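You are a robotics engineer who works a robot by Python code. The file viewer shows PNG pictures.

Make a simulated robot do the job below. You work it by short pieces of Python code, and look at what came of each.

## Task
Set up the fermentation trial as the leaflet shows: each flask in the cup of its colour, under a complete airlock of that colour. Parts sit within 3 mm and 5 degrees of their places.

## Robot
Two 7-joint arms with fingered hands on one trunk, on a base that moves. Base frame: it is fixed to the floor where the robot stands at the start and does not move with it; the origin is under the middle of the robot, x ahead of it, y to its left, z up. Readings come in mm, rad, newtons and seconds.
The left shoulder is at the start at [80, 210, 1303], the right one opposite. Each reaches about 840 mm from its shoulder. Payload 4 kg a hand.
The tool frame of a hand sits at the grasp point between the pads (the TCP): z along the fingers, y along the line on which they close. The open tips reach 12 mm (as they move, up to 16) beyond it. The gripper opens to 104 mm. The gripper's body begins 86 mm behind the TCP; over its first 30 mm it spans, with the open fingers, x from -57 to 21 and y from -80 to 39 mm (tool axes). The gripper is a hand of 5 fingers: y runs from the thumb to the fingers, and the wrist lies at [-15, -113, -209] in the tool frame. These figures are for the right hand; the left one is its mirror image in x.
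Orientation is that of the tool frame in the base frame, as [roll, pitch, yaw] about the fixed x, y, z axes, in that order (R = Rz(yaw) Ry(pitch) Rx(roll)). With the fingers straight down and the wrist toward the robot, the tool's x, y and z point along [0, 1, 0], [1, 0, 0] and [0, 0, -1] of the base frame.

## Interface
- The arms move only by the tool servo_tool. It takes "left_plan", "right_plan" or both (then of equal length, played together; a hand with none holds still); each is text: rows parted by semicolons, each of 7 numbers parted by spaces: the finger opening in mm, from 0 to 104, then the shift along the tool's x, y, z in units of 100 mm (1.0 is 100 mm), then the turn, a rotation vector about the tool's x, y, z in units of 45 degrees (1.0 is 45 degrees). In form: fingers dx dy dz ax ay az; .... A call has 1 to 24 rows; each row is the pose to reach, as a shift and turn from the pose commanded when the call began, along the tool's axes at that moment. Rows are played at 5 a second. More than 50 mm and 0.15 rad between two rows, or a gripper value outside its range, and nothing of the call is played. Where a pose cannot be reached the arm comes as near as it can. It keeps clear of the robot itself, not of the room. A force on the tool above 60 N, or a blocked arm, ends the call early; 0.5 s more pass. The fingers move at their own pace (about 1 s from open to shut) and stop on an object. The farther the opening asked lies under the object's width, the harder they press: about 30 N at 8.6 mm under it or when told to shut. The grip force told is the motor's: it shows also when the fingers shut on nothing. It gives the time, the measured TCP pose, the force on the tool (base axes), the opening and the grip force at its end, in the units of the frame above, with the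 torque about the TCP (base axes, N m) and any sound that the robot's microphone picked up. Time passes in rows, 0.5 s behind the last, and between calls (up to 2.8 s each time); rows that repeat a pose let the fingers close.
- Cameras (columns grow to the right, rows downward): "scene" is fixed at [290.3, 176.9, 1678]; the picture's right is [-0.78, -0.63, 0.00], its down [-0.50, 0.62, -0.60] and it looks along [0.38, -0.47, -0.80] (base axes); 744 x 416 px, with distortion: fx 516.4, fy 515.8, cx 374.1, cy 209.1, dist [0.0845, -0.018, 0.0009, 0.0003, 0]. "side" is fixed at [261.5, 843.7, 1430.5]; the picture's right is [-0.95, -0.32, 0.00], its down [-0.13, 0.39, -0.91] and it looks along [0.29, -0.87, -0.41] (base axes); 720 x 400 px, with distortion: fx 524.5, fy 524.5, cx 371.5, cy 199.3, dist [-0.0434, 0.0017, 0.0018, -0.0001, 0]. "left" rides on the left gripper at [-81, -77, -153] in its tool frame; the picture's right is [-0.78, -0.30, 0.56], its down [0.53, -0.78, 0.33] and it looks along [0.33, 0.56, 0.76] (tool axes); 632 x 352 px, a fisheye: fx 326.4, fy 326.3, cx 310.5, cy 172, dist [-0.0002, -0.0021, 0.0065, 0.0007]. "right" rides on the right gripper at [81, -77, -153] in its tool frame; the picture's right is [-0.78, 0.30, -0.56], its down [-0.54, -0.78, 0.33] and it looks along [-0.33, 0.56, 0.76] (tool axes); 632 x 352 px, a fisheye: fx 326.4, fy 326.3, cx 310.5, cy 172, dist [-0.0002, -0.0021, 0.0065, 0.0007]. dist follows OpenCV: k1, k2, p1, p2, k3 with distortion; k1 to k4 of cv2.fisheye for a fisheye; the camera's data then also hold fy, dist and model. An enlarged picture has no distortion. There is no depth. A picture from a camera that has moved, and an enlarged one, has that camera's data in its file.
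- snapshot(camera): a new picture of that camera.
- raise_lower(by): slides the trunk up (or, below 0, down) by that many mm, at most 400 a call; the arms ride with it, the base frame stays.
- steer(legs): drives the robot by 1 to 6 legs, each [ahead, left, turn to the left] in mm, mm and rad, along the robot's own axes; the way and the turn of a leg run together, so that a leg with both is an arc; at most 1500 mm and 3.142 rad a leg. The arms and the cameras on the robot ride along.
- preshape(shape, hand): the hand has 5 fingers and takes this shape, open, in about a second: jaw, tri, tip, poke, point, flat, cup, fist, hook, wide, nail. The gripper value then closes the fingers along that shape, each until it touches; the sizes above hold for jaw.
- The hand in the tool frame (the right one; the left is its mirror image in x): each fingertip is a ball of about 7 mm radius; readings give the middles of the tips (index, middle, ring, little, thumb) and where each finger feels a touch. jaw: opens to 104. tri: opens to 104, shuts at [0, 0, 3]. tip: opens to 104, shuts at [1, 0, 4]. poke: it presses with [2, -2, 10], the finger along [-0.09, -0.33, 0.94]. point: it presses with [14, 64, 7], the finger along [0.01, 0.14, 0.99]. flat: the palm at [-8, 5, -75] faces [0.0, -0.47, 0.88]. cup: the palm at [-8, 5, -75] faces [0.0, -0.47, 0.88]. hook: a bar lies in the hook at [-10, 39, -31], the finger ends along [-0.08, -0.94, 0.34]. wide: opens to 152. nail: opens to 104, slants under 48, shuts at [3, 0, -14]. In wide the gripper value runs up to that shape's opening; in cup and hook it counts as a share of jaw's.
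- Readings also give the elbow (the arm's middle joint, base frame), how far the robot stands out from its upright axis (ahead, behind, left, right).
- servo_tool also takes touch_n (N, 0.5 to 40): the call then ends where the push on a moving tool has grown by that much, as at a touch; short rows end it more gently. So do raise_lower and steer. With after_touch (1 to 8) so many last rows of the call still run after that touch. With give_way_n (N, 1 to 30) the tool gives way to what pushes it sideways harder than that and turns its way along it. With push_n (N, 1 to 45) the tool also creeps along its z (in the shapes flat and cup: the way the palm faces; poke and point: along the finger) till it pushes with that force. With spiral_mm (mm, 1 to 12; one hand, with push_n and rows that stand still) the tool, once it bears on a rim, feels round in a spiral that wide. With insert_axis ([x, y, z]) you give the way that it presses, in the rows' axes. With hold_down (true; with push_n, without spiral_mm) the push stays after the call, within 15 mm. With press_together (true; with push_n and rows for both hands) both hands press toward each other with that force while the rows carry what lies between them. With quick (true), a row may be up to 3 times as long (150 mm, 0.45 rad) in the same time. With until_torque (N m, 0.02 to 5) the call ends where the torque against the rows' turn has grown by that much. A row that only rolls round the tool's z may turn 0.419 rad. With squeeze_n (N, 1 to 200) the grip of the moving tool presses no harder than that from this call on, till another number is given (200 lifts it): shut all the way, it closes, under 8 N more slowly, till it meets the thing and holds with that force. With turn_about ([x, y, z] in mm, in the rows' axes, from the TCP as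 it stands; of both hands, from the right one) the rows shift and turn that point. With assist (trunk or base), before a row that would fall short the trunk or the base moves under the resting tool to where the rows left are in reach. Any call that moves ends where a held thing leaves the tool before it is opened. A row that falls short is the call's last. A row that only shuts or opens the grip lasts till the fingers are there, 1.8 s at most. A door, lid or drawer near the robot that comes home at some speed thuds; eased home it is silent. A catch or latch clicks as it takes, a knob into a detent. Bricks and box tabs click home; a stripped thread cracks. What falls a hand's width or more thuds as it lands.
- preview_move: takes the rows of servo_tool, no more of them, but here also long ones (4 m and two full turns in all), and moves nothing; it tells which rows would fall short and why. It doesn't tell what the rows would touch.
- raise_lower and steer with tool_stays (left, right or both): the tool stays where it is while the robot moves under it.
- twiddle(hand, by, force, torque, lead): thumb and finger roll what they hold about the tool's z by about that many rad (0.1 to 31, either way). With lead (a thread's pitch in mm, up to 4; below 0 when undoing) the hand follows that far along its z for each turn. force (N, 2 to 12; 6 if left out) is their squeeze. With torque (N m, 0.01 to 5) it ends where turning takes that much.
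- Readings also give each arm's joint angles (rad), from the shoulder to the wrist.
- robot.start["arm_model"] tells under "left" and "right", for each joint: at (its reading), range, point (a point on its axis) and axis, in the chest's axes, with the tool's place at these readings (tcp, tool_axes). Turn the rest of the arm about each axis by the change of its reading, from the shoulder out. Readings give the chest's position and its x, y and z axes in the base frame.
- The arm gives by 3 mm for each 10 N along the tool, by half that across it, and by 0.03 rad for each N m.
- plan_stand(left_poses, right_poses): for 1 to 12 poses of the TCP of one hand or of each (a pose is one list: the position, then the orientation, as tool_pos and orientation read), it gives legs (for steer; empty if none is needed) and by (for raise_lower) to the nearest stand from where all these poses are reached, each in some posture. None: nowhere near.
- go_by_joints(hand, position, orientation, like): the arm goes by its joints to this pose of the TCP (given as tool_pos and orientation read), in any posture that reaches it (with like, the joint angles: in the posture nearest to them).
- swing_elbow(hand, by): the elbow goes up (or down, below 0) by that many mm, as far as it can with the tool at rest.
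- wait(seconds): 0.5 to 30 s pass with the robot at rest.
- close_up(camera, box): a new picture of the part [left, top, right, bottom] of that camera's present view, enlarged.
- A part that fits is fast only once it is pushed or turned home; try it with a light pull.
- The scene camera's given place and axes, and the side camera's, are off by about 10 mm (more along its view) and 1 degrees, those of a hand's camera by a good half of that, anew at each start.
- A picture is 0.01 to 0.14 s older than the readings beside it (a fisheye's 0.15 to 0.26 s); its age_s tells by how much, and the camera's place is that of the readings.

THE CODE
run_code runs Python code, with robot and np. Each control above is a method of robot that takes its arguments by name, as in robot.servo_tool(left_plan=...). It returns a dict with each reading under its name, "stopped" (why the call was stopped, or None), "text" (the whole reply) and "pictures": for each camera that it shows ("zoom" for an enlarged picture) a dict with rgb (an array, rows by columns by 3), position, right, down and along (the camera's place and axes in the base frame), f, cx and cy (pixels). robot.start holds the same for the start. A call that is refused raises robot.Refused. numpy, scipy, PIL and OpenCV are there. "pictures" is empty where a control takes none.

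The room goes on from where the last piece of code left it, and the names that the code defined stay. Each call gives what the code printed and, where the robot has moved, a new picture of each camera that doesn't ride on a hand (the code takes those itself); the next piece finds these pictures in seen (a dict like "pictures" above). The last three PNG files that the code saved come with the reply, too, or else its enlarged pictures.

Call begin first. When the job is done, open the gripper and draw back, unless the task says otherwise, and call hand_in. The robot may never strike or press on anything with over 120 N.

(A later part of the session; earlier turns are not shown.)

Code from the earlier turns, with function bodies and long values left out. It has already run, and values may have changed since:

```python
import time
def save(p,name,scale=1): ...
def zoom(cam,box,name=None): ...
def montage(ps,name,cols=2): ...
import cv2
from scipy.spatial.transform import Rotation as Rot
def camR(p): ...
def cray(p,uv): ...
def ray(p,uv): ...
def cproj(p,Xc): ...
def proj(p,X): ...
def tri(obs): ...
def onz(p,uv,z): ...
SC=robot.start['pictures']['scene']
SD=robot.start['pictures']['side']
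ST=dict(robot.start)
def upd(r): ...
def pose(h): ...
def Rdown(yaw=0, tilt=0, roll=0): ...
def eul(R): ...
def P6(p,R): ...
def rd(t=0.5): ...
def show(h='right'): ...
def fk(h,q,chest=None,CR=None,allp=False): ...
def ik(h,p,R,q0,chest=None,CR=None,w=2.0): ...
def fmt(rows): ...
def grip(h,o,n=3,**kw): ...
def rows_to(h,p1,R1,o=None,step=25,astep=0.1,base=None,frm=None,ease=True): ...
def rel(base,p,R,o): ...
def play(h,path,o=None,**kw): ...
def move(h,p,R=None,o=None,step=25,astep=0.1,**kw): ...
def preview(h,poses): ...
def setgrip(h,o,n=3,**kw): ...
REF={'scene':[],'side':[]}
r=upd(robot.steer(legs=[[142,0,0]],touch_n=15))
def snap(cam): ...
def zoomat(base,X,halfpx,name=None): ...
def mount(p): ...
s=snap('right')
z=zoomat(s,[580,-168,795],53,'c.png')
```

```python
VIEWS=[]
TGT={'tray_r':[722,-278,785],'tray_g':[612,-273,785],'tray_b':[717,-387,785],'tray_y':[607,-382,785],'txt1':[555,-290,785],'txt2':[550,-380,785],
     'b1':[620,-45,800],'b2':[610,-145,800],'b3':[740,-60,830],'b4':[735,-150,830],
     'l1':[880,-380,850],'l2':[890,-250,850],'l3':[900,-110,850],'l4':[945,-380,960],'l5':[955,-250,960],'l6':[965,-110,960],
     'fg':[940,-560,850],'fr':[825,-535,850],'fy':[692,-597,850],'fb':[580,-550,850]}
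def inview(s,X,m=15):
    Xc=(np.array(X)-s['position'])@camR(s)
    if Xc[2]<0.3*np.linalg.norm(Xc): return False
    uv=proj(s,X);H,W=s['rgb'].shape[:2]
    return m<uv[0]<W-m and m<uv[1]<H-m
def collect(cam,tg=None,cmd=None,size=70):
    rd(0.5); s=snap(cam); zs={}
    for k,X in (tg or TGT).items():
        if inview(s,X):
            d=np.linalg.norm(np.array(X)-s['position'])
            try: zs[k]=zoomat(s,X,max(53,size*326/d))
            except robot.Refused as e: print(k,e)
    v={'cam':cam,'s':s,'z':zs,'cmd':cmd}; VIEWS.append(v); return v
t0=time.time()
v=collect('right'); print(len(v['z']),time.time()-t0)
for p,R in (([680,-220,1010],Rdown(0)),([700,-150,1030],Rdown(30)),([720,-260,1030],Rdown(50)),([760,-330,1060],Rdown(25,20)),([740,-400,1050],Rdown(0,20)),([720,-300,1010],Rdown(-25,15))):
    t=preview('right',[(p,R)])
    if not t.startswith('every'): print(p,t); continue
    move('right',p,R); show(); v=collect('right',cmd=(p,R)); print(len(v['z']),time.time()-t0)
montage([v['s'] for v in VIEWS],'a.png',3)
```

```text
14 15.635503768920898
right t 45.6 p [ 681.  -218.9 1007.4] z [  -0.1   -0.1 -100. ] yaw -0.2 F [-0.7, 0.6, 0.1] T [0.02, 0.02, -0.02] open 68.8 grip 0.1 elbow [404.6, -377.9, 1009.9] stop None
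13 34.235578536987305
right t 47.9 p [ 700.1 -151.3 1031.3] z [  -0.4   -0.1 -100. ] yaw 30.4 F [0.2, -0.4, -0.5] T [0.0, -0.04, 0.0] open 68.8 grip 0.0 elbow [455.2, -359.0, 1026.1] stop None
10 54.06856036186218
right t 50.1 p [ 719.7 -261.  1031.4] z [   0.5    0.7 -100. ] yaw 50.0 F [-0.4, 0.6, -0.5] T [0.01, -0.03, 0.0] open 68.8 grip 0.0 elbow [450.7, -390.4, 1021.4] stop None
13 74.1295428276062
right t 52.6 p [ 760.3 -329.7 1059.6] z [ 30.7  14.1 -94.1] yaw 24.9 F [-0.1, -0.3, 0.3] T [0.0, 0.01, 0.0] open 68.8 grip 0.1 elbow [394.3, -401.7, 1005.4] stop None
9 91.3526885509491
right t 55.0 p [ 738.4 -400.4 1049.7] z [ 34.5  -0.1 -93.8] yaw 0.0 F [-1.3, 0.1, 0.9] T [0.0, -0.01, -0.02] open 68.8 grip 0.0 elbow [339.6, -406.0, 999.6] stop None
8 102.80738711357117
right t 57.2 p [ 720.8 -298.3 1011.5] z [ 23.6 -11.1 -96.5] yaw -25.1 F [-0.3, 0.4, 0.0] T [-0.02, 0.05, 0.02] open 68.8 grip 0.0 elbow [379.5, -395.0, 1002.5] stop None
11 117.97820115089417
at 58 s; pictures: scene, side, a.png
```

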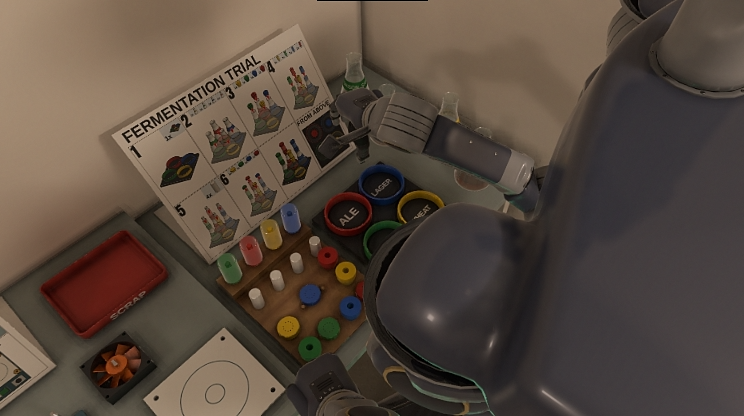

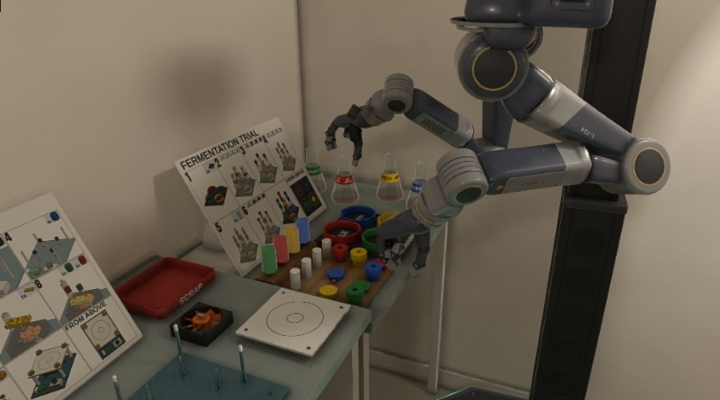

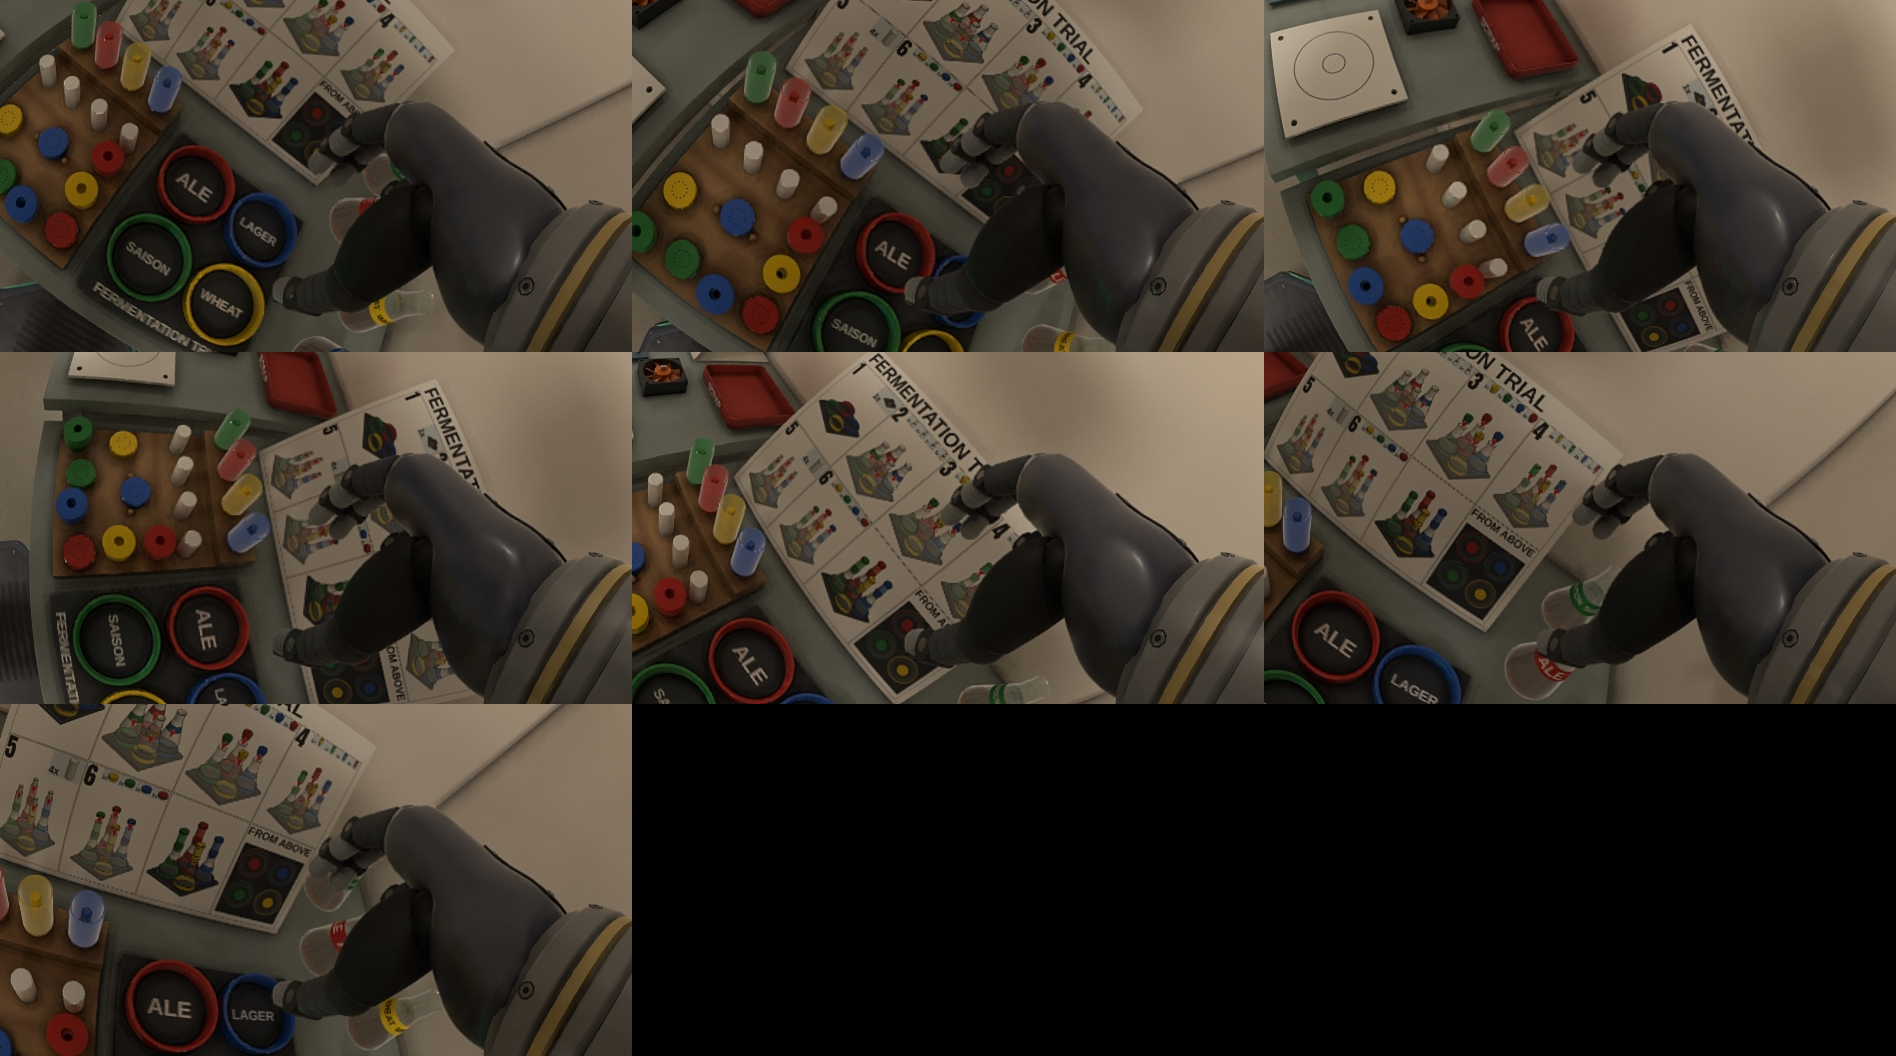

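```python
t0=time.time(); n0=len(VIEWS)
for p,R in (([700,-440,1060],Rdown(-45)),([830,-540,1070],Rdown(-30,10)),([700,-570,1060],Rdown(-25)),([600,-480,1040],Rdown(-50,10)),([620,-400,1000],Rdown(15,-10))):
    t=preview('right',[(p,R)])
    if not t.startswith('every'): print(p,t); continue
    move('right',p,R); show(); print(ST['stands out']); v=collect('right',cmd=(p,R)); print(len(v['z']),time.time()-t0)
montage([v['s'] for v in VIEWS[n0:]],'a.png',3)
```

```text
right t 60.0 p [ 699.1 -441.3 1057.9] z [  -0.5    0.1 -100. ] yaw -44.9 F [-0.5, -0.3, 0.0] T [0.02, 0.02, 0.03] open 68.8 grip 0.1 elbow [443.3, -386.0, 1014.6] stop None
[492.0, 270.0, 350.0, 307.0]
9 14.378363847732544
right t 63.3 p [ 831.6 -538.8 1071.3] z [ 15.4  -8.6 -98.4] yaw -30.5 F [-0.8, 0.1, -0.9] T [0.01, -0.04, -0.03] open 68.8 grip 0.1 elbow [492.6, -418.4, 1041.8] stop None
[625.0, 270.0, 349.0, 399.0]
4 22.977757692337036
right t 65.8 p [ 700.  -571.8 1060.5] z [   0.7    0.1 -100. ] yaw -24.7 F [-0.8, 1.0, -0.1] T [-0.03, -0.03, -0.01] open 68.8 grip 0.1 elbow [450.4, -428.9, 1024.9] stop None
[504.0, 270.0, 349.0, 440.0]
6 34.1906943321228
right t 69.0 p [ 602.3 -477.5 1040.3] z [ 10.6 -13.3 -98.5] yaw -50.0 F [0.4, 0.1, 0.2] T [0.0, -0.02, -0.03] open 68.8 grip 0.1 elbow [297.6, -411.8, 1005.6] stop None
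[388.0, 270.0, 350.0, 342.0]
7 49.05046272277832
right t 72.6 p [ 616.8 -400.7 1000.2] z [-17.1  -4.5 -98.4] yaw 15.0 F [0.1, -0.4, -0.5] T [-0.04, 0.0, 0.01] open 68.8 grip 0.1 elbow [353.5, -404.6, 1001.9] stop None
[433.0, 270.0, 350.0, 281.0]
13 69.08618092536926
at 73 s; pictures: scene, side, a.png
```

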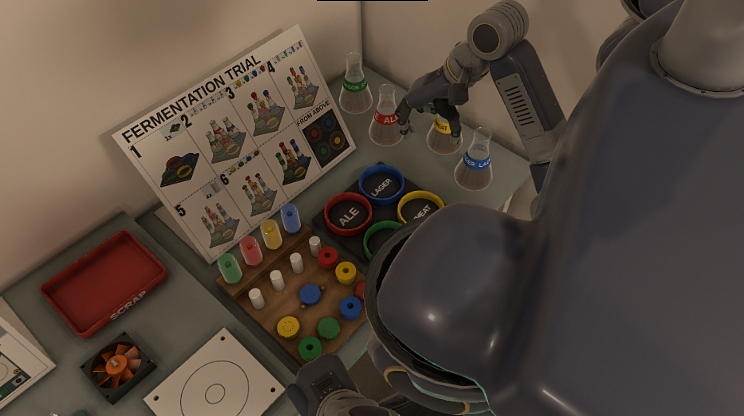

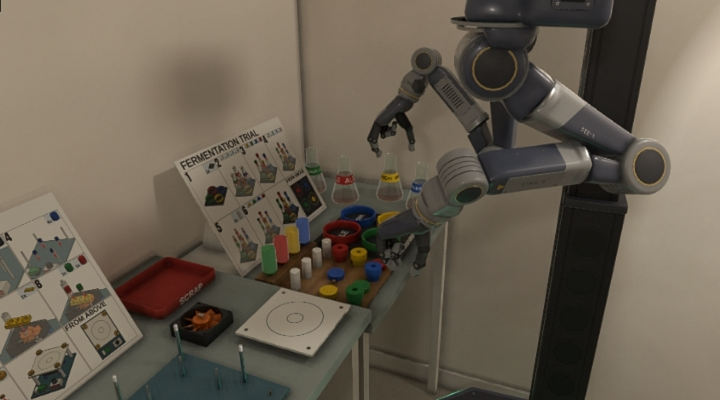

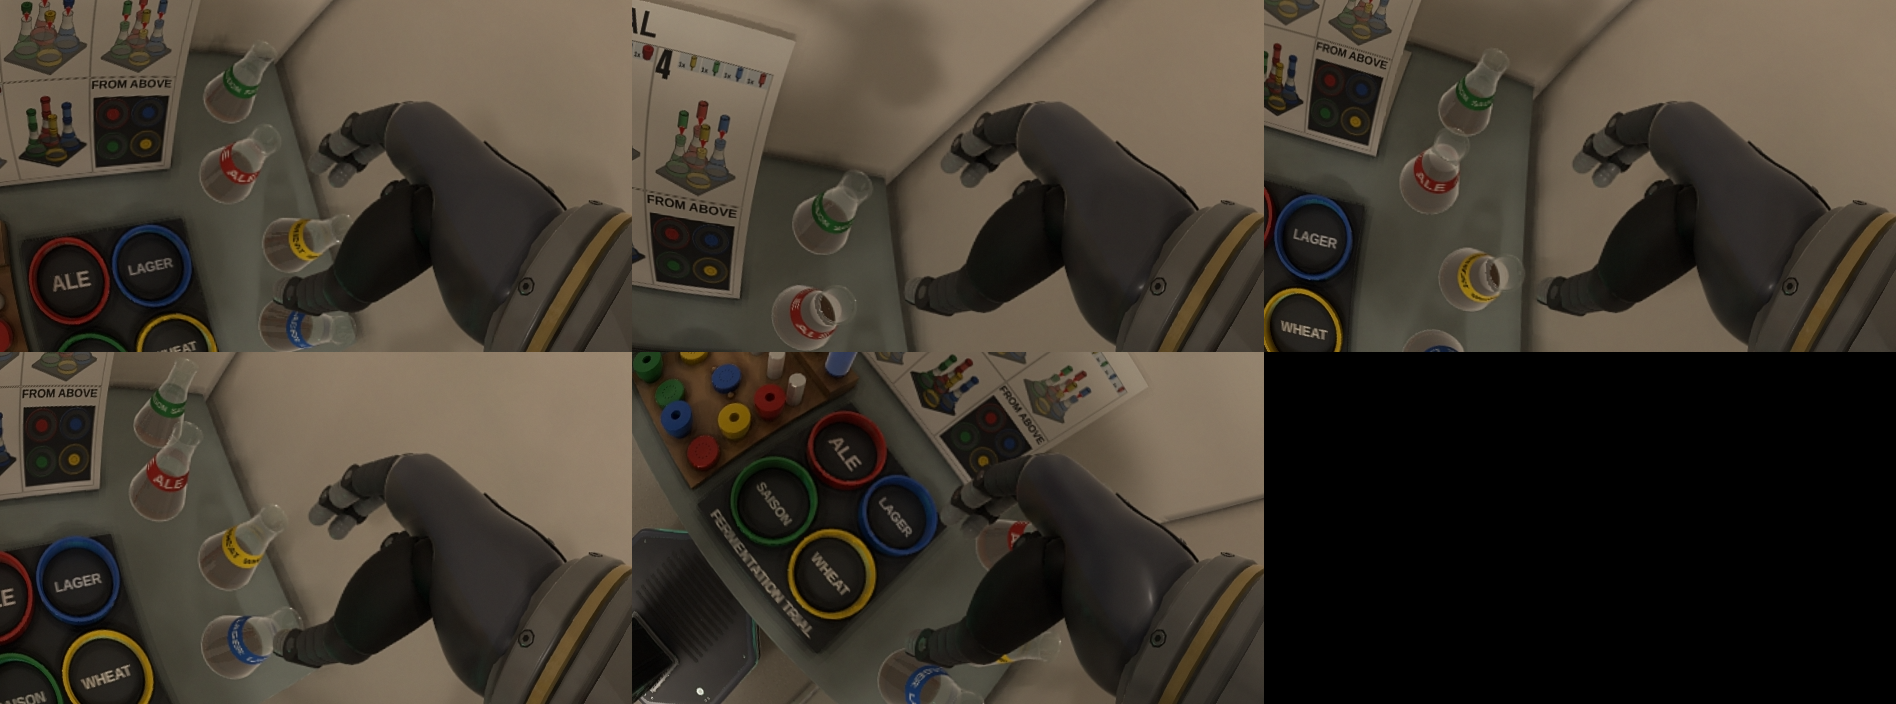

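```python
def vpose(v):
    if 'Rc' not in v:
        v['Rc']=Rot.from_matrix(camR(v['s'])).as_matrix(); v['tc']=np.array(v['s']['position'],float)
    return v['tc'],v['Rc']
def sample(v,X,gray=False):
    # X: (H,W,3) world points -> image from best zoom
    tc,Rc=vpose(v); Xc=(X-tc)@Rc
    out=np.zeros(X.shape[:2]+(3,),np.uint8); ok=np.zeros(X.shape[:2],bool)
    zz=np.maximum(Xc[...,2],1e-3)
    for z in sorted(v['z'].values(),key=lambda z:z['f']):
        u=(Xc[...,0]/zz*z['f']+z['cx']).astype(np.float32); w=(Xc[...,1]/zz*z['f']+z['cy']).astype(np.float32)
        H,W=z['rgb'].shape[:2]; m=(u>1)&(u<W-2)&(w>1)&(w<H-2)&(Xc[...,2]>1)
        if not m.any(): continue
        im=cv2.remap(z['rgb'],u,w,cv2.INTER_LINEAR); out[m]=im[m]; ok|=m
    return out,ok
def grid(o,a,b,W,H,res):
    i,j=np.meshgrid(np.arange(W),np.arange(H)); return o+(i[...,None]*a+j[...,None]*b)*res
VS={'cam':'scene','s':SC,'z':dict(enumerate(REF['scene']))}; VD={'cam':'side','s':SD,'z':dict(enumerate(REF['side']))}
la=np.array([-27,-424,0.]);la/=np.linalg.norm(la); lb=np.array([-146,9,-261.]); lb-=la*(la@lb); lb/=np.linalg.norm(lb)
PL={'tray':(np.array([830,10,787.]),np.array([0,-1.,0]),np.array([-1.,0,0]),1600,1000,0.3),
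    'leaf':(np.array([1012,-20,1052.]),la,lb,1480,1060,0.3)}
def orth(v,k): return sample(v,grid(*PL[k]))
montage([{'rgb':cv2.resize(orth(v,'tray')[0],None,fx=.5,fy=.5)} for v in (VIEWS[0],VIEWS[3],VIEWS[11],VS)],'a.png')
montage([{'rgb':cv2.resize(orth(v,'leaf')[0],None,fx=.5,fy=.5)} for v in (VIEWS[0],VIEWS[4],VIEWS[6],VS)],'b.png')
```

```text
at 73 s; pictures: a.png, b.png
```

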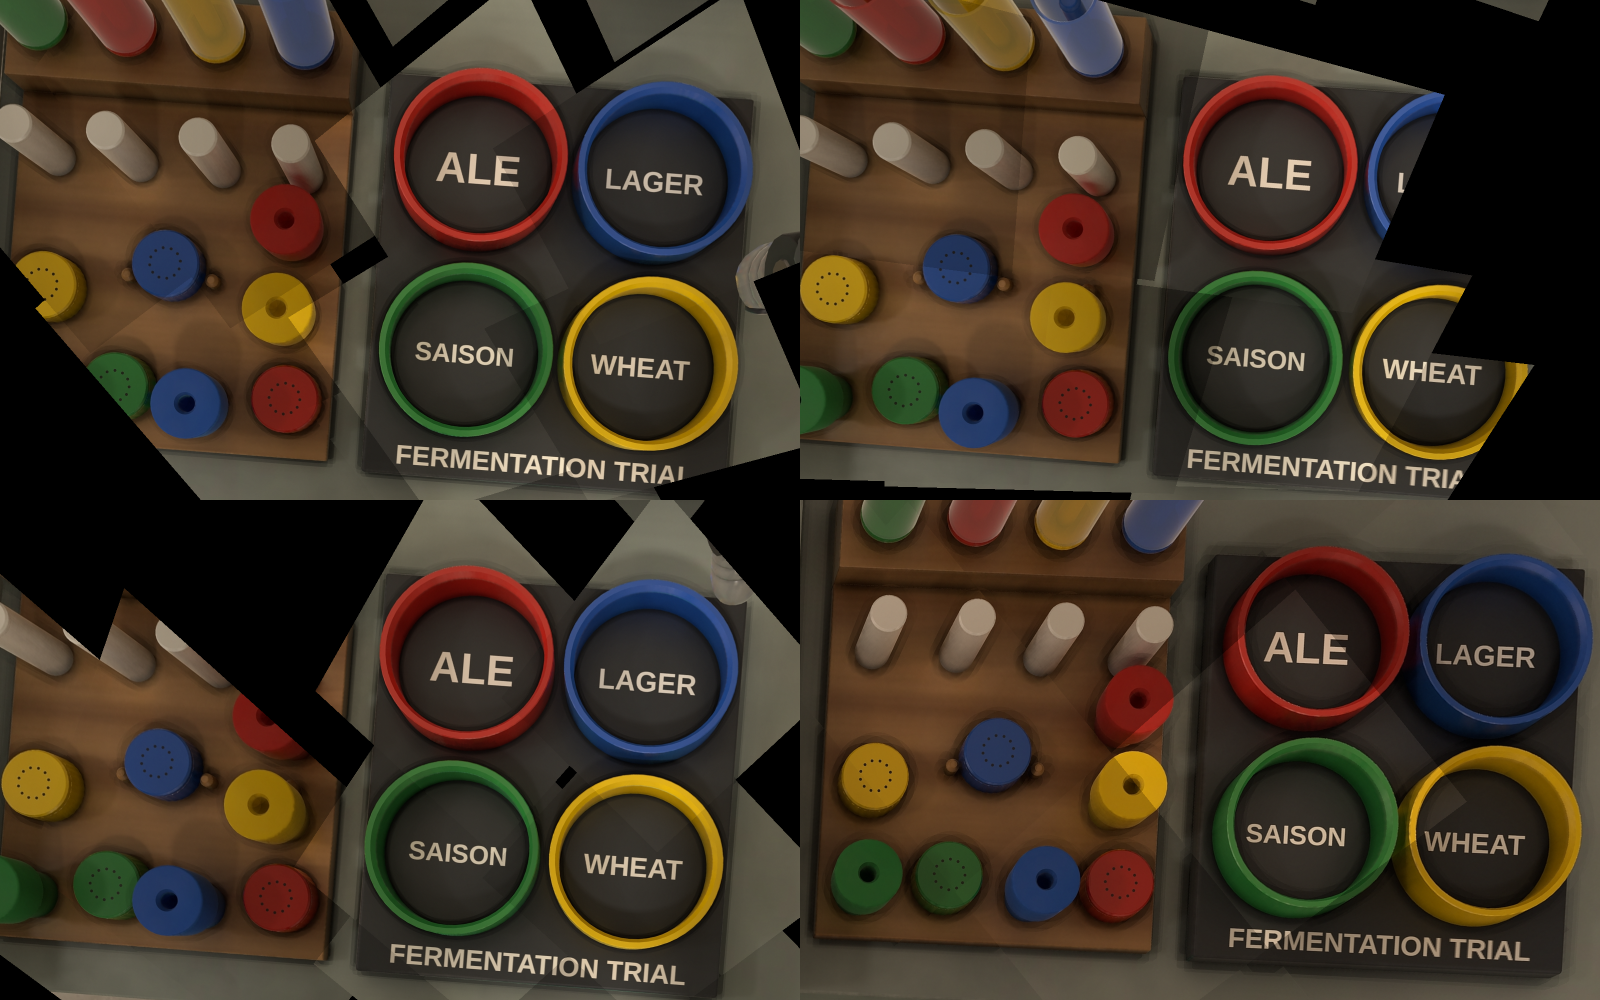

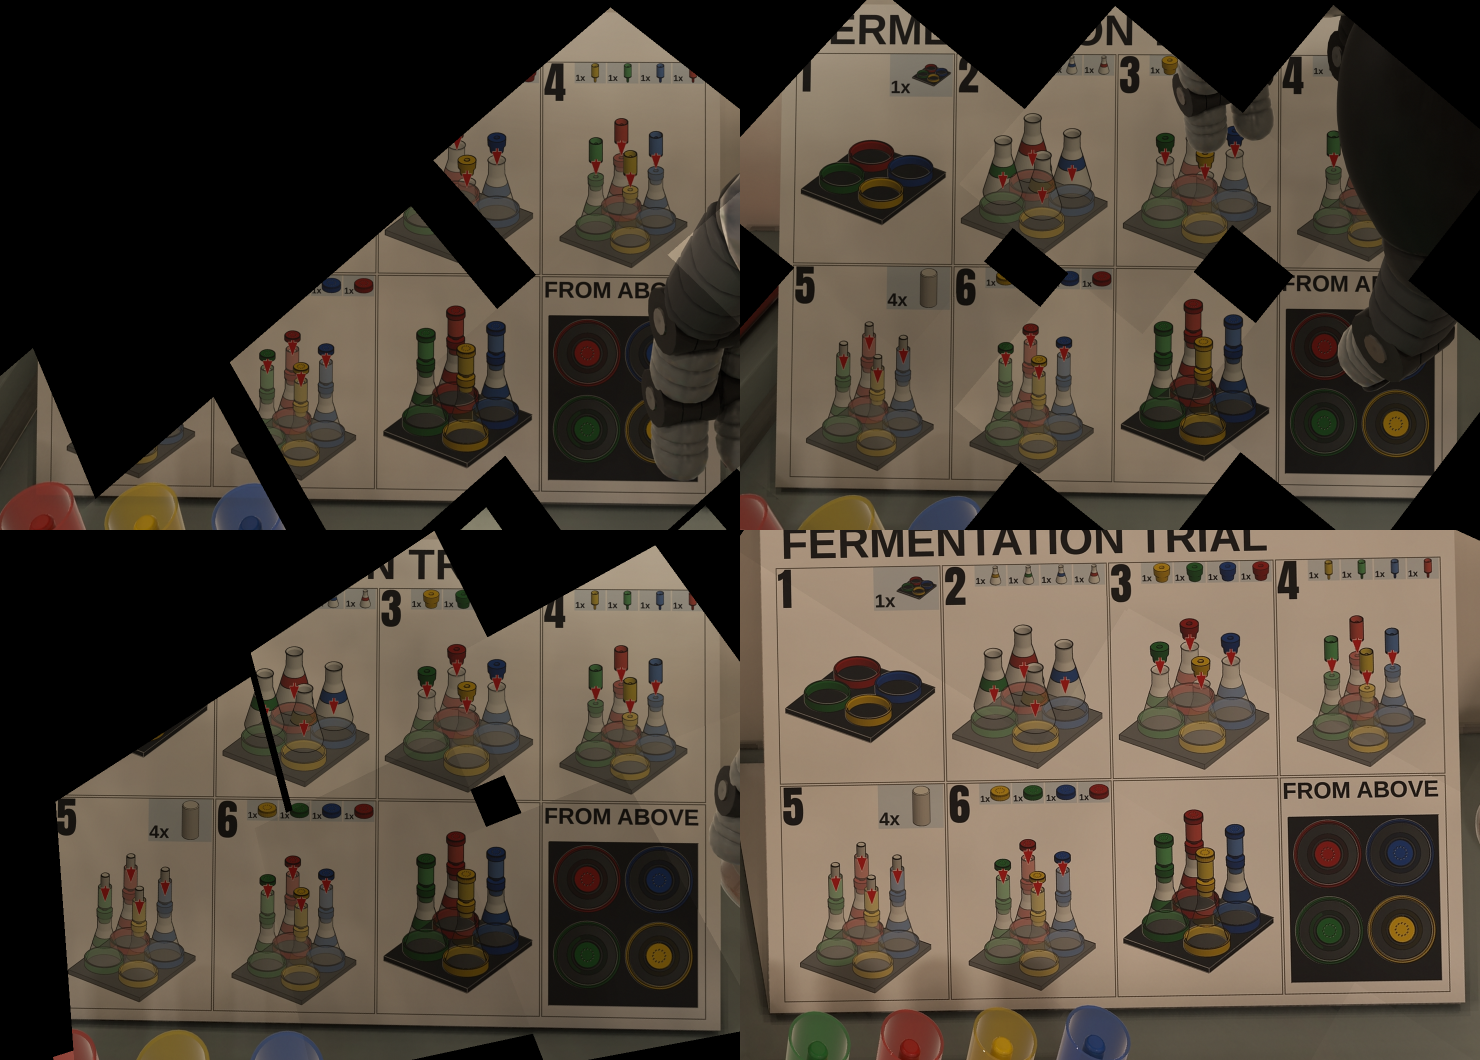

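```python
LM=[]
def addlm(X,a,b,half,kind):
    tc,Rc=vpose(VS); d=(X-tc)@Rc; LM.append({'X':np.array(X,float),'a':a,'b':b,'half':half,'kind':kind,'d0':d/np.linalg.norm(d)})
o,a,b,W,H,res=PL['tray']
for (u,w) in [(1285,648),(1330,648),(1455,655),(1485,657),(1518,658),(1265,833),(1295,835),(1328,837),(1442,841),(1475,843),(1508,845)]+[(1245+i*38,939+i*1.7) for i in range(8)]:
    addlm(o+((u-800)*a+(w-500)*b)*res*2,a,b,(10,8),'tray')
for (u,w) in [(875,776),(998,750),(950,873),(1121,882)]:
    addlm(o+((u-800)*a+(w-500)*b)*res*2,a,b,(13,13),'cap')
o,a,b,W,H,res=PL['leaf']
g=cv2.cvtColor(orth(VS,'leaf')[0],cv2.COLOR_RGB2GRAY); mask=np.zeros_like(g); mask[50:900,100:1400]=255
for c in cv2.goodFeaturesToTrack(g,70,0.03,75,mask=mask,blockSize=21)[:,0]:
    addlm(o+(c[0]*a+c[1]*b)*res,a,b,(12,12),'leaf')
print(len(LM))
def patch(v,X,a,b,half,res=0.25):
    W=int(half[0]/res)*2+1;H=int(half[1]/res)*2+1
    im,ok=sample(v,grid(X-(a*(W//2)+b*(H//2))*res,a,b,W,H,res))
    return cv2.GaussianBlur(im.astype(np.float32).mean(2),(0,0),1.0),ok
def maketemplates():
    for L in LM:
        tc,Rc=vpose(VS); d=Rc@L['d0']; n=np.cross(L['a'],L['b']); X=tc+d*((L['X']-tc)@n)/(d@n)
        L['T']=patch(VS,X,L['a'],L['b'],L['half'])[0]
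def match(v,L,search,thr=0.85,res=0.25):
    im,ok=patch(v,L['X'],L['a'],L['b'],(L['half'][0]+search,L['half'][1]+search))
    if ok.mean()<0.3: return None
    T=L['T']; c=cv2.matchTemplate(im,T,cv2.TM_CCOEFF_NORMED)
    okm=cv2.matchTemplate(ok.astype(np.float32),np.ones_like(T),cv2.TM_CCORR)>T.size-1
    c[~okm]=-1; j,i=np.unravel_index(np.argmax(c),c.shape)
    if c[j,i]<thr or i in(0,c.shape[1]-1) or j in(0,c.shape[0]-1) or c[j-1:j+2,i-1:i+2].min()<0: return None
    di=(c[j,i-1]-c[j,i+1])/2/(c[j,i-1]-2*c[j,i]+c[j,i+1]); dj=(c[j-1,i]-c[j+1,i])/2/(c[j-1,i]-2*c[j,i]+c[j+1,i])
    X=L['X']+((i+di-c.shape[1]//2)*L['a']+(j+dj-c.shape[0]//2)*L['b'])*res
    tc,Rc=vpose(v); d=(X-tc)@Rc
    return d/np.linalg.norm(d),c[j,i],X-L['X']
maketemplates()
t0=time.time()
for v in VIEWS+[VD]:
    v['obs']={}
    sh=[]
    for i,L in enumerate(LM):
        m=match(v,L,32,0.82)
        if m: v['obs'][i]=m[0]; sh.append(m[2])
    print(len(v['obs']),np.median(sh,0),np.std(sh,0),round(time.time()-t0))
VS['obs']={i:L['d0'] for i,L in enumerate(LM)}
```

```text
93
41 [-9.6 17.  -6.1] [ 3.1 11.5  7.3] 4
37 [ -7.1  -0.3 -11.3] [ 2.7 10.3  5.8] 7
20 [-5.8  4.7 -9. ] [2.4 8.1 5.6] 10
39 [-8.9  5.  -8.1] [ 4.3 12.   6.3] 14
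46 [-5.4 -2.2 -8.6] [2.5 8.6 4. ] 17
48 [-5.8 -2.7 -9.7] [2.1 6.6 3.7] 19
58 [ -6.8  -1.9 -11.4] [3.1 8.5 4.7] 22
30 [ -8.6  -5.8 -13.2] [ 4.  10.5  5.5] 25
16 [ -6.8  -8.  -11. ] [0.9 2.8 1.4] 27
17 [ -8.9  -3.5 -12.2] [ 4.8 13.6  6.9] 29
17 [ -9.9  -4.2 -13.6] [ 4.2 11.3  7.8] 31
37 [-10.3  22.8   0. ] [ 2.6 11.7  8.4] 34
85 [-10.6   1.5 -16.7] [3.8 6.4 7.7] 37
at 73 s; pictures: none, as the robot has not moved
```

```python
from scipy.sparse import lil_matrix
MOUNT={}
def nominal_mount(cam):
    vs=[v for v in VIEWS if v['cam']==cam]
    ms=[mount(v['s']) for v in vs]
    return np.mean([m[0] for m in ms],0),Rot.from_matrix([m[1] for m in ms]).mean().as_matrix()
MOUNT['right']=nominal_mount('right'); NOM={'right':MOUNT['right']}
print(NOM, np.std([mount(v['s'])[0] for v in VIEWS],0))
def BA(views,sig=0.0004,iters=30,fixpts=False,verbose=True):
    cams=[c for c in MOUNT]
    cnt={}
    for v in views:
        for i in v['obs']: cnt[i]=cnt.get(i,0)+1
    ids=[i for i in cnt if cnt[i]>=3]; ix={i:k for k,i in enumerate(ids)}
    nv=len(views); O=[(a,ix[i],d) for a,v in enumerate(views) for i,d in v['obs'].items() if i in ix]
    ov=np.array([o[0] for o in O]);op=np.array([o[1] for o in O]);od=np.array([o[2] for o in O])
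    e1=np.cross(od,[0,1,0]);e1/=np.linalg.norm(e1,axis=1)[:,None];e2=np.cross(od,e1)
    T0=np.array([vpose(v)[0] for v in views]);R0=np.array([vpose(v)[1] for v in views]);X0=np.array([LM[i]['X'] for i in ids])
    sg=np.array([sig if v['cam'] in cams else sig*0.5 for v in views])[ov]
    hv=[a for a,v in enumerate(views) if v['cam'] in cams]
    def unpack(x):
        c=x[:nv*6].reshape(nv,6); T=T0+c[:,:3]; R=R0@Rot.from_rotvec(c[:,3:]/500).as_matrix()
        m=x[nv*6:nv*6+6*len(cams)].reshape(-1,6); M={k:(MOUNT[k][0]+m[j,:3],MOUNT[k][1]@Rot.from_rotvec(m[j,3:]/500).as_matrix()) for j,k in enumerate(cams)}
        return T,R,M,X0+x[nv*6+6*len(cams):].reshape(-1,3)
    def f(x):
        T,R,M,X=unpack(x)
        d=np.einsum('ni,nij->nj',X[op]-T[ov],R[ov]); d/=np.linalg.norm(d,axis=1)[:,None]
        r=np.c_[(d*e1).sum(1),(d*e2).sum(1)]/sg[:,None]
        n=np.linalg.norm(r,axis=1)+1e-9; r=r*(np.sqrt(4*np.log1p(n**2/4))/n)[:,None]
        pr=[]
        for a in hv:
            tp,tR=views[a]['s']['tool']; mp,mR=M[views[a]['cam']]
            Rt=R[a]@mR.T; pt=T[a]-Rt@mp
            pr+=[(pt-tp)/0.8,Rot.from_matrix(Rt@tR.T).as_rotvec()/0.003]
        return np.r_[r.ravel(),np.concatenate(pr)]
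    x=np.zeros(nv*6+6*len(cams)+3*len(ids))
    # Gauss-Newton with numeric sparse Jacobian
    from scipy.optimize._numdiff import approx_derivative,group_columns
    S=lil_matrix((2*len(O)+6*len(hv),len(x)),dtype=int)
    for k,(a,p,_) in enumerate(O):
        S[2*k:2*k+2,a*6:a*6+6]=1; S[2*k:2*k+2,nv*6+6*len(cams)+3*p:nv*6+6*len(cams)+3*p+3]=1
    for k,a in enumerate(hv):
        S[2*len(O)+6*k:2*len(O)+6*k+6,a*6:a*6+6]=1; S[2*len(O)+6*k:2*len(O)+6*k+6,nv*6:nv*6+6*len(cams)]=1
    S=S.tocsr(); G=group_columns(S); lam=1e-3; c0=(f(x)**2).sum()
    for it in range(iters):
        J=approx_derivative(f,x,method='2-point',abs_step=1e-4,sparsity=(S,G)).toarray(); r=f(x); Hh=J.T@J
        for _ in range(8):
            dx=-np.linalg.solve(Hh+lam*np.eye(len(x)),J.T@r); c1=(f(x+dx)**2).sum()
            if c1<c0: break
            lam*=10
        if c1>=c0: break
        x+=dx; lam/=5; done=c0-c1<1e-3; c0=c1
        if done: break
    T,R,M,X=unpack(x)
    for a,v in enumerate(views): v['tc'],v['Rc']=T[a],R[a]
    MOUNT.update(M)
    for i,k in ix.items(): LM[i]['X']=X[k]; LM[i]['ok']=True
    d=np.einsum('ni,nij->nj',X[op]-T[ov],R[ov]); d/=np.linalg.norm(d,axis=1)[:,None]; err=np.linalg.norm(d-od,axis=1)
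    C=np.linalg.inv(Hh+1e-9*np.eye(len(x))); 
    if verbose: print('it',it,'cost',round(c0),'n',len(O),'median err mrad',round(np.median(err)*1000,3),'out',(err>0.002).sum(),'mount sd',np.sqrt(np.diag(C))[nv*6:nv*6+6*len(cams)].round(2).tolist())
    return err
for sg in (0.01,0.003,0.001,0.0004): BA(VIEWS+[VS,VD],sg)
def refit_planes():
    X=np.array([L['X'] for L in LM if L['kind']=='leaf' and L.get('ok')])
    for _ in range(3):
        c=X.mean(0); n=np.linalg.svd(X-c)[2][2]; e=(X-c)@n; X=X[np.abs(e)<max(0.5,2.5*e.std())]
    print('leaf',c,n*1000,e.std())
    for L in LM:
        if L['kind']=='leaf':
            a=np.cross([0,0,1.],n); a/=np.linalg.norm(a); a*=np.sign(a@L['a']); b=np.cross(n,a); b*=np.sign(b@L['b']); L['a'],L['b']=a,b
            tc,Rc=vpose(VS); d=Rc@L['d0']; L['X']=tc+d*((c-tc)@n)/(d@n)
refit_planes()
print(np.array([L['X'] for L in LM if L['kind']!='leaf']))
```

```text
{'right': (array([  81.4,  -75.7, -153. ]), array([[-0.8, -0.5, -0.3],
       [ 0.3, -0.8,  0.6],
       [-0.6,  0.3,  0.8]]))} [0.9 0.4 0.6]
it 15 cost 127 n 570 median err mrad 0.472 out 53 mount sd [2.39, 2.1, 3.16, 2.74, 2.64, 1.93]
it 22 cost 343 n 570 median err mrad 0.168 out 29 mount sd [1.09, 1.03, 2.07, 1.4, 1.31, 1.24]
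it 15 cost 578 n 570 median err mrad 0.085 out 25 mount sd [0.74, 0.7, 1.74, 1.07, 0.95, 1.03]
it 29 cost 822 n 570 median err mrad 0.076 out 25 mount sd [0.62, 0.6, 1.58, 0.96, 0.85, 0.95]
leaf [ 920.9 -248.9  908.4] [-863.3   69.3  499.8] 0.10936731810785691
[[ 720.5 -264.4  796. ]
 [ 719.5 -290.6  796. ]
 [ 713.5 -363.1  796.1]
 [ 711.8 -380.5  796. ]
 [ 710.7 -399.5  796. ]
 [ 612.3 -251.   795.8]
 [ 610.5 -268.5  795.9]
 [ 608.9 -287.6  795.8]
 [ 604.7 -353.9  795.9]
 [ 603.  -373.   795.9]
 [ 601.3 -392.1  795.9]
 [ 550.1 -238.3  795.8]
 [ 548.7 -260.5  795.8]
 [ 547.1 -282.6  795.8]
 [ 545.4 -304.7  795.8]
 [ 543.9 -326.8  795.7]
 [ 542.4 -348.9  795.8]
 [ 540.8 -370.8  795.9]
 [ 539.2 -392.8  795.9]
 [ 649.7  -21.7  801.4]
 [ 662.9  -93.9  801.5]
 [ 591.5  -64.6  801.4]
 [ 583.6 -164.1  801.4]]
at 73 s; pictures: none, as the robot has not moved
```

```python
maketemplates()
for v in VIEWS+[VD]:
    v['obs']={}
    for i,L in enumerate(LM):
        m=match(v,L,3,0.88)
        if m: v['obs'][i]=m[0]
BA(VIEWS+[VS,VD],0.0002); refit_planes(); maketemplates()
def toolof(v):
    mp,mR=MOUNT[v['cam']]; R=v['Rc']@mR.T; return v['tc']-R@mp,R
def rv(R): return Rot.from_matrix(R).as_rotvec()
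print('mount',MOUNT['right'][0],rv(NOM['right'][1].T@MOUNT['right'][1])*1000)
for v in VIEWS:
    p,R=toolof(v); tp,tR=v['s']['tool']
    Rg=camR(v['s'])@NOM['right'][1].T; pg=v['s']['position']-Rg@NOM['right'][0]
    print(len(v['obs']),'vs reading',p-tp,rv(R@tR.T)*1000,' vs camdata',p-pg,rv(R@Rg.T)*1000, ' vs cmd', None if v['cmd'] is None else p-v['cmd'][0])
for v in (VS,VD): print(v['tc']-v['s']['position'],np.degrees(rv(v['Rc']@camR(v['s']).T)))
```

```text
it 3 cost 100 n 549 median err mrad 0.045 out 0 mount sd [0.58, 0.57, 1.53, 0.93, 0.81, 0.92]
leaf [ 921.8 -247.4  909.8] [ 863.5  -69.7 -499.5] 0.03414405054169643
mount [  80.2  -83.7 -155.5] [ 5.2 -0.5  0.1]
38 vs reading [ 0.5 -0.  -0.3] [-0.1 -1.2  0.6]  vs camdata [ 0.1 -0.6  0.2] [ 0.9 -0.9  0.2]  vs cmd None
33 vs reading [0.  0.1 0.3] [0.9 0.3 0.2]  vs camdata [-0.5  0.  -0.7] [-0.8 -0.6 -0. ]  vs cmd [ 1.   1.  -1.9]
19 vs reading [0.2 0.3 0.4] [ 0.2 -1.1  0.5]  vs camdata [-0.3 -0.1 -0.3] [-0.2  1.3  0.8]  vs cmd [ 0.1 -1.1  1.5]
41 vs reading [ 0.4  0.1 -0.3] [-0.4  2.4  1.2]  vs camdata [-0.4  0.2 -0.2] [-0.3  0.4  1.4]  vs cmd [ 0.  -0.5  1.1]
43 vs reading [-0.4 -0.1  0.2] [-0.2 -0.4 -0.5]  vs camdata [-1.   0.2 -0. ] [ 0.1  1.  -0.1]  vs cmd [-0.2  0.5 -0.2]
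47 vs reading [0.  0.2 0. ] [-1.   0.9 -1.3]  vs camdata [ 0.7 -1.2 -0.1] [-0.5  2.4 -0.6]  vs cmd [-1.5  0.1 -0.4]
55 vs reading [ 0.1 -0.4 -0.2] [0.6 0.2 0.8]  vs camdata [ 0.  -0.7  0.6] [-0.1  0.7 -0.8]  vs cmd [0.8 1.  1.2]
29 vs reading [0.6 0.4 0.9] [1.5 0.1 0.2]  vs camdata [ 0.3 -0.6  0.4] [ 0.3 -0.1 -0.8]  vs cmd [-0.4 -0.6 -1.2]
16 vs reading [-0.2  0.  -0.3] [-1.2 -2.   0.5]  vs camdata [0.5 0.6 0.3] [-0.5 -1.3  0.8]  vs cmd [1.4 1.3 0.8]
17 vs reading [ 0.2  0.7 -0.2] [-0.7  0.6 -1.1]  vs camdata [ 0.8  0.7 -0.1] [ 0.7 -2.9  0.2]  vs cmd [ 0.6 -1.2  0.2]
17 vs reading [-0.8 -0.6 -0.6] [-0.5 -0.6 -1.1]  vs camdata [0.7 0.6 0.1] [-0.4 -0.5 -1.8]  vs cmd [ 1.4  1.8 -0.3]
36 vs reading [-0.7 -0.6  0.2] [-1.2  0.5 -0.2]  vs camdata [-0.6 -1.2 -0. ] [-2.  -0.6  0.9]  vs cmd [-4.  -1.5  0.4]
[ 0.3 -1.   2.8] [ 1.1  0.2 -1.1]
[-5.   7.2  0.1] [-0.3 -0.2  0.1]
at 73 s; pictures: none, as the robot has not moved
```

```python
def vproj(v,X):
    tc,Rc=vpose(v); return (np.array(X,float)-tc)@Rc
def look(v,X,half=60,px=480,up=(0,0,1.)):
    # virtual upright pinhole view aimed at X; returns image and projector
    tc,Rc=vpose(v); X=np.array(X,float); d=X-tc; D=np.linalg.norm(d); d/=D
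    a=np.cross(d,up); a/=np.linalg.norm(a); b=np.cross(d,a)
    hw,hh=(half,half) if np.isscalar(half) else half
    res=2*hw/px; H=int(round(2*hh/res))
    im,ok=sample(v,grid(X-a*hw-b*hh,a,b,px,H,res))
    def pj(P):
        P=np.array(P,float).reshape(-1,3)-tc; s=D/(P@d); return np.c_[((P@a)*s+hw)/res,((P@b)*s+hh)/res]
    def rayf(u,w):
        P=X+a*(u*res-hw)+b*(w*res-hh)-tc; return tc,P/np.linalg.norm(P)
    return np.ascontiguousarray(im),pj,rayf
def circ(c,r,n=90,ax=None):
    t=np.linspace(0,2*np.pi,n,endpoint=False)
    if ax is None: a,b=np.array([1.,0,0]),np.array([0,1.,0])
    else:
        a=np.cross([0,1.,0],ax);a/=np.linalg.norm(a);b=np.cross(ax,a)
    return np.array(c,float)+r*(np.cos(t)[:,None]*a+np.sin(t)[:,None]*b)
def dots(im,uv,col=(0,255,0)):
    for u in uv:
        x,y=int(round(u[0])),int(round(u[1]))
        if 0<=x<im.shape[1]-1 and 0<=y<im.shape[0]-1: im[y:y+2,x:x+2]=col
def bright(im,g=1.5): return np.clip(im.astype(float)*g,0,255).astype(np.uint8)
def sheet(ims,name,cols=4): montage([{'rgb':i} for i in ims],name,cols)
FL={'g':[940,-560],'r':[825,-535],'y':[692,-597],'b':[580,-550]}
ims=[]
for k in 'gryb':
    for v in (VIEWS[7],VIEWS[10],VS,VD):
        ims.append(bright(look(v,[*FL[k],850],85,440)[0]))
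sheet(ims[:8],'a.png');sheet(ims[8:],'b.png')
```

```text
at 73 s; pictures: a.png, b.png
```

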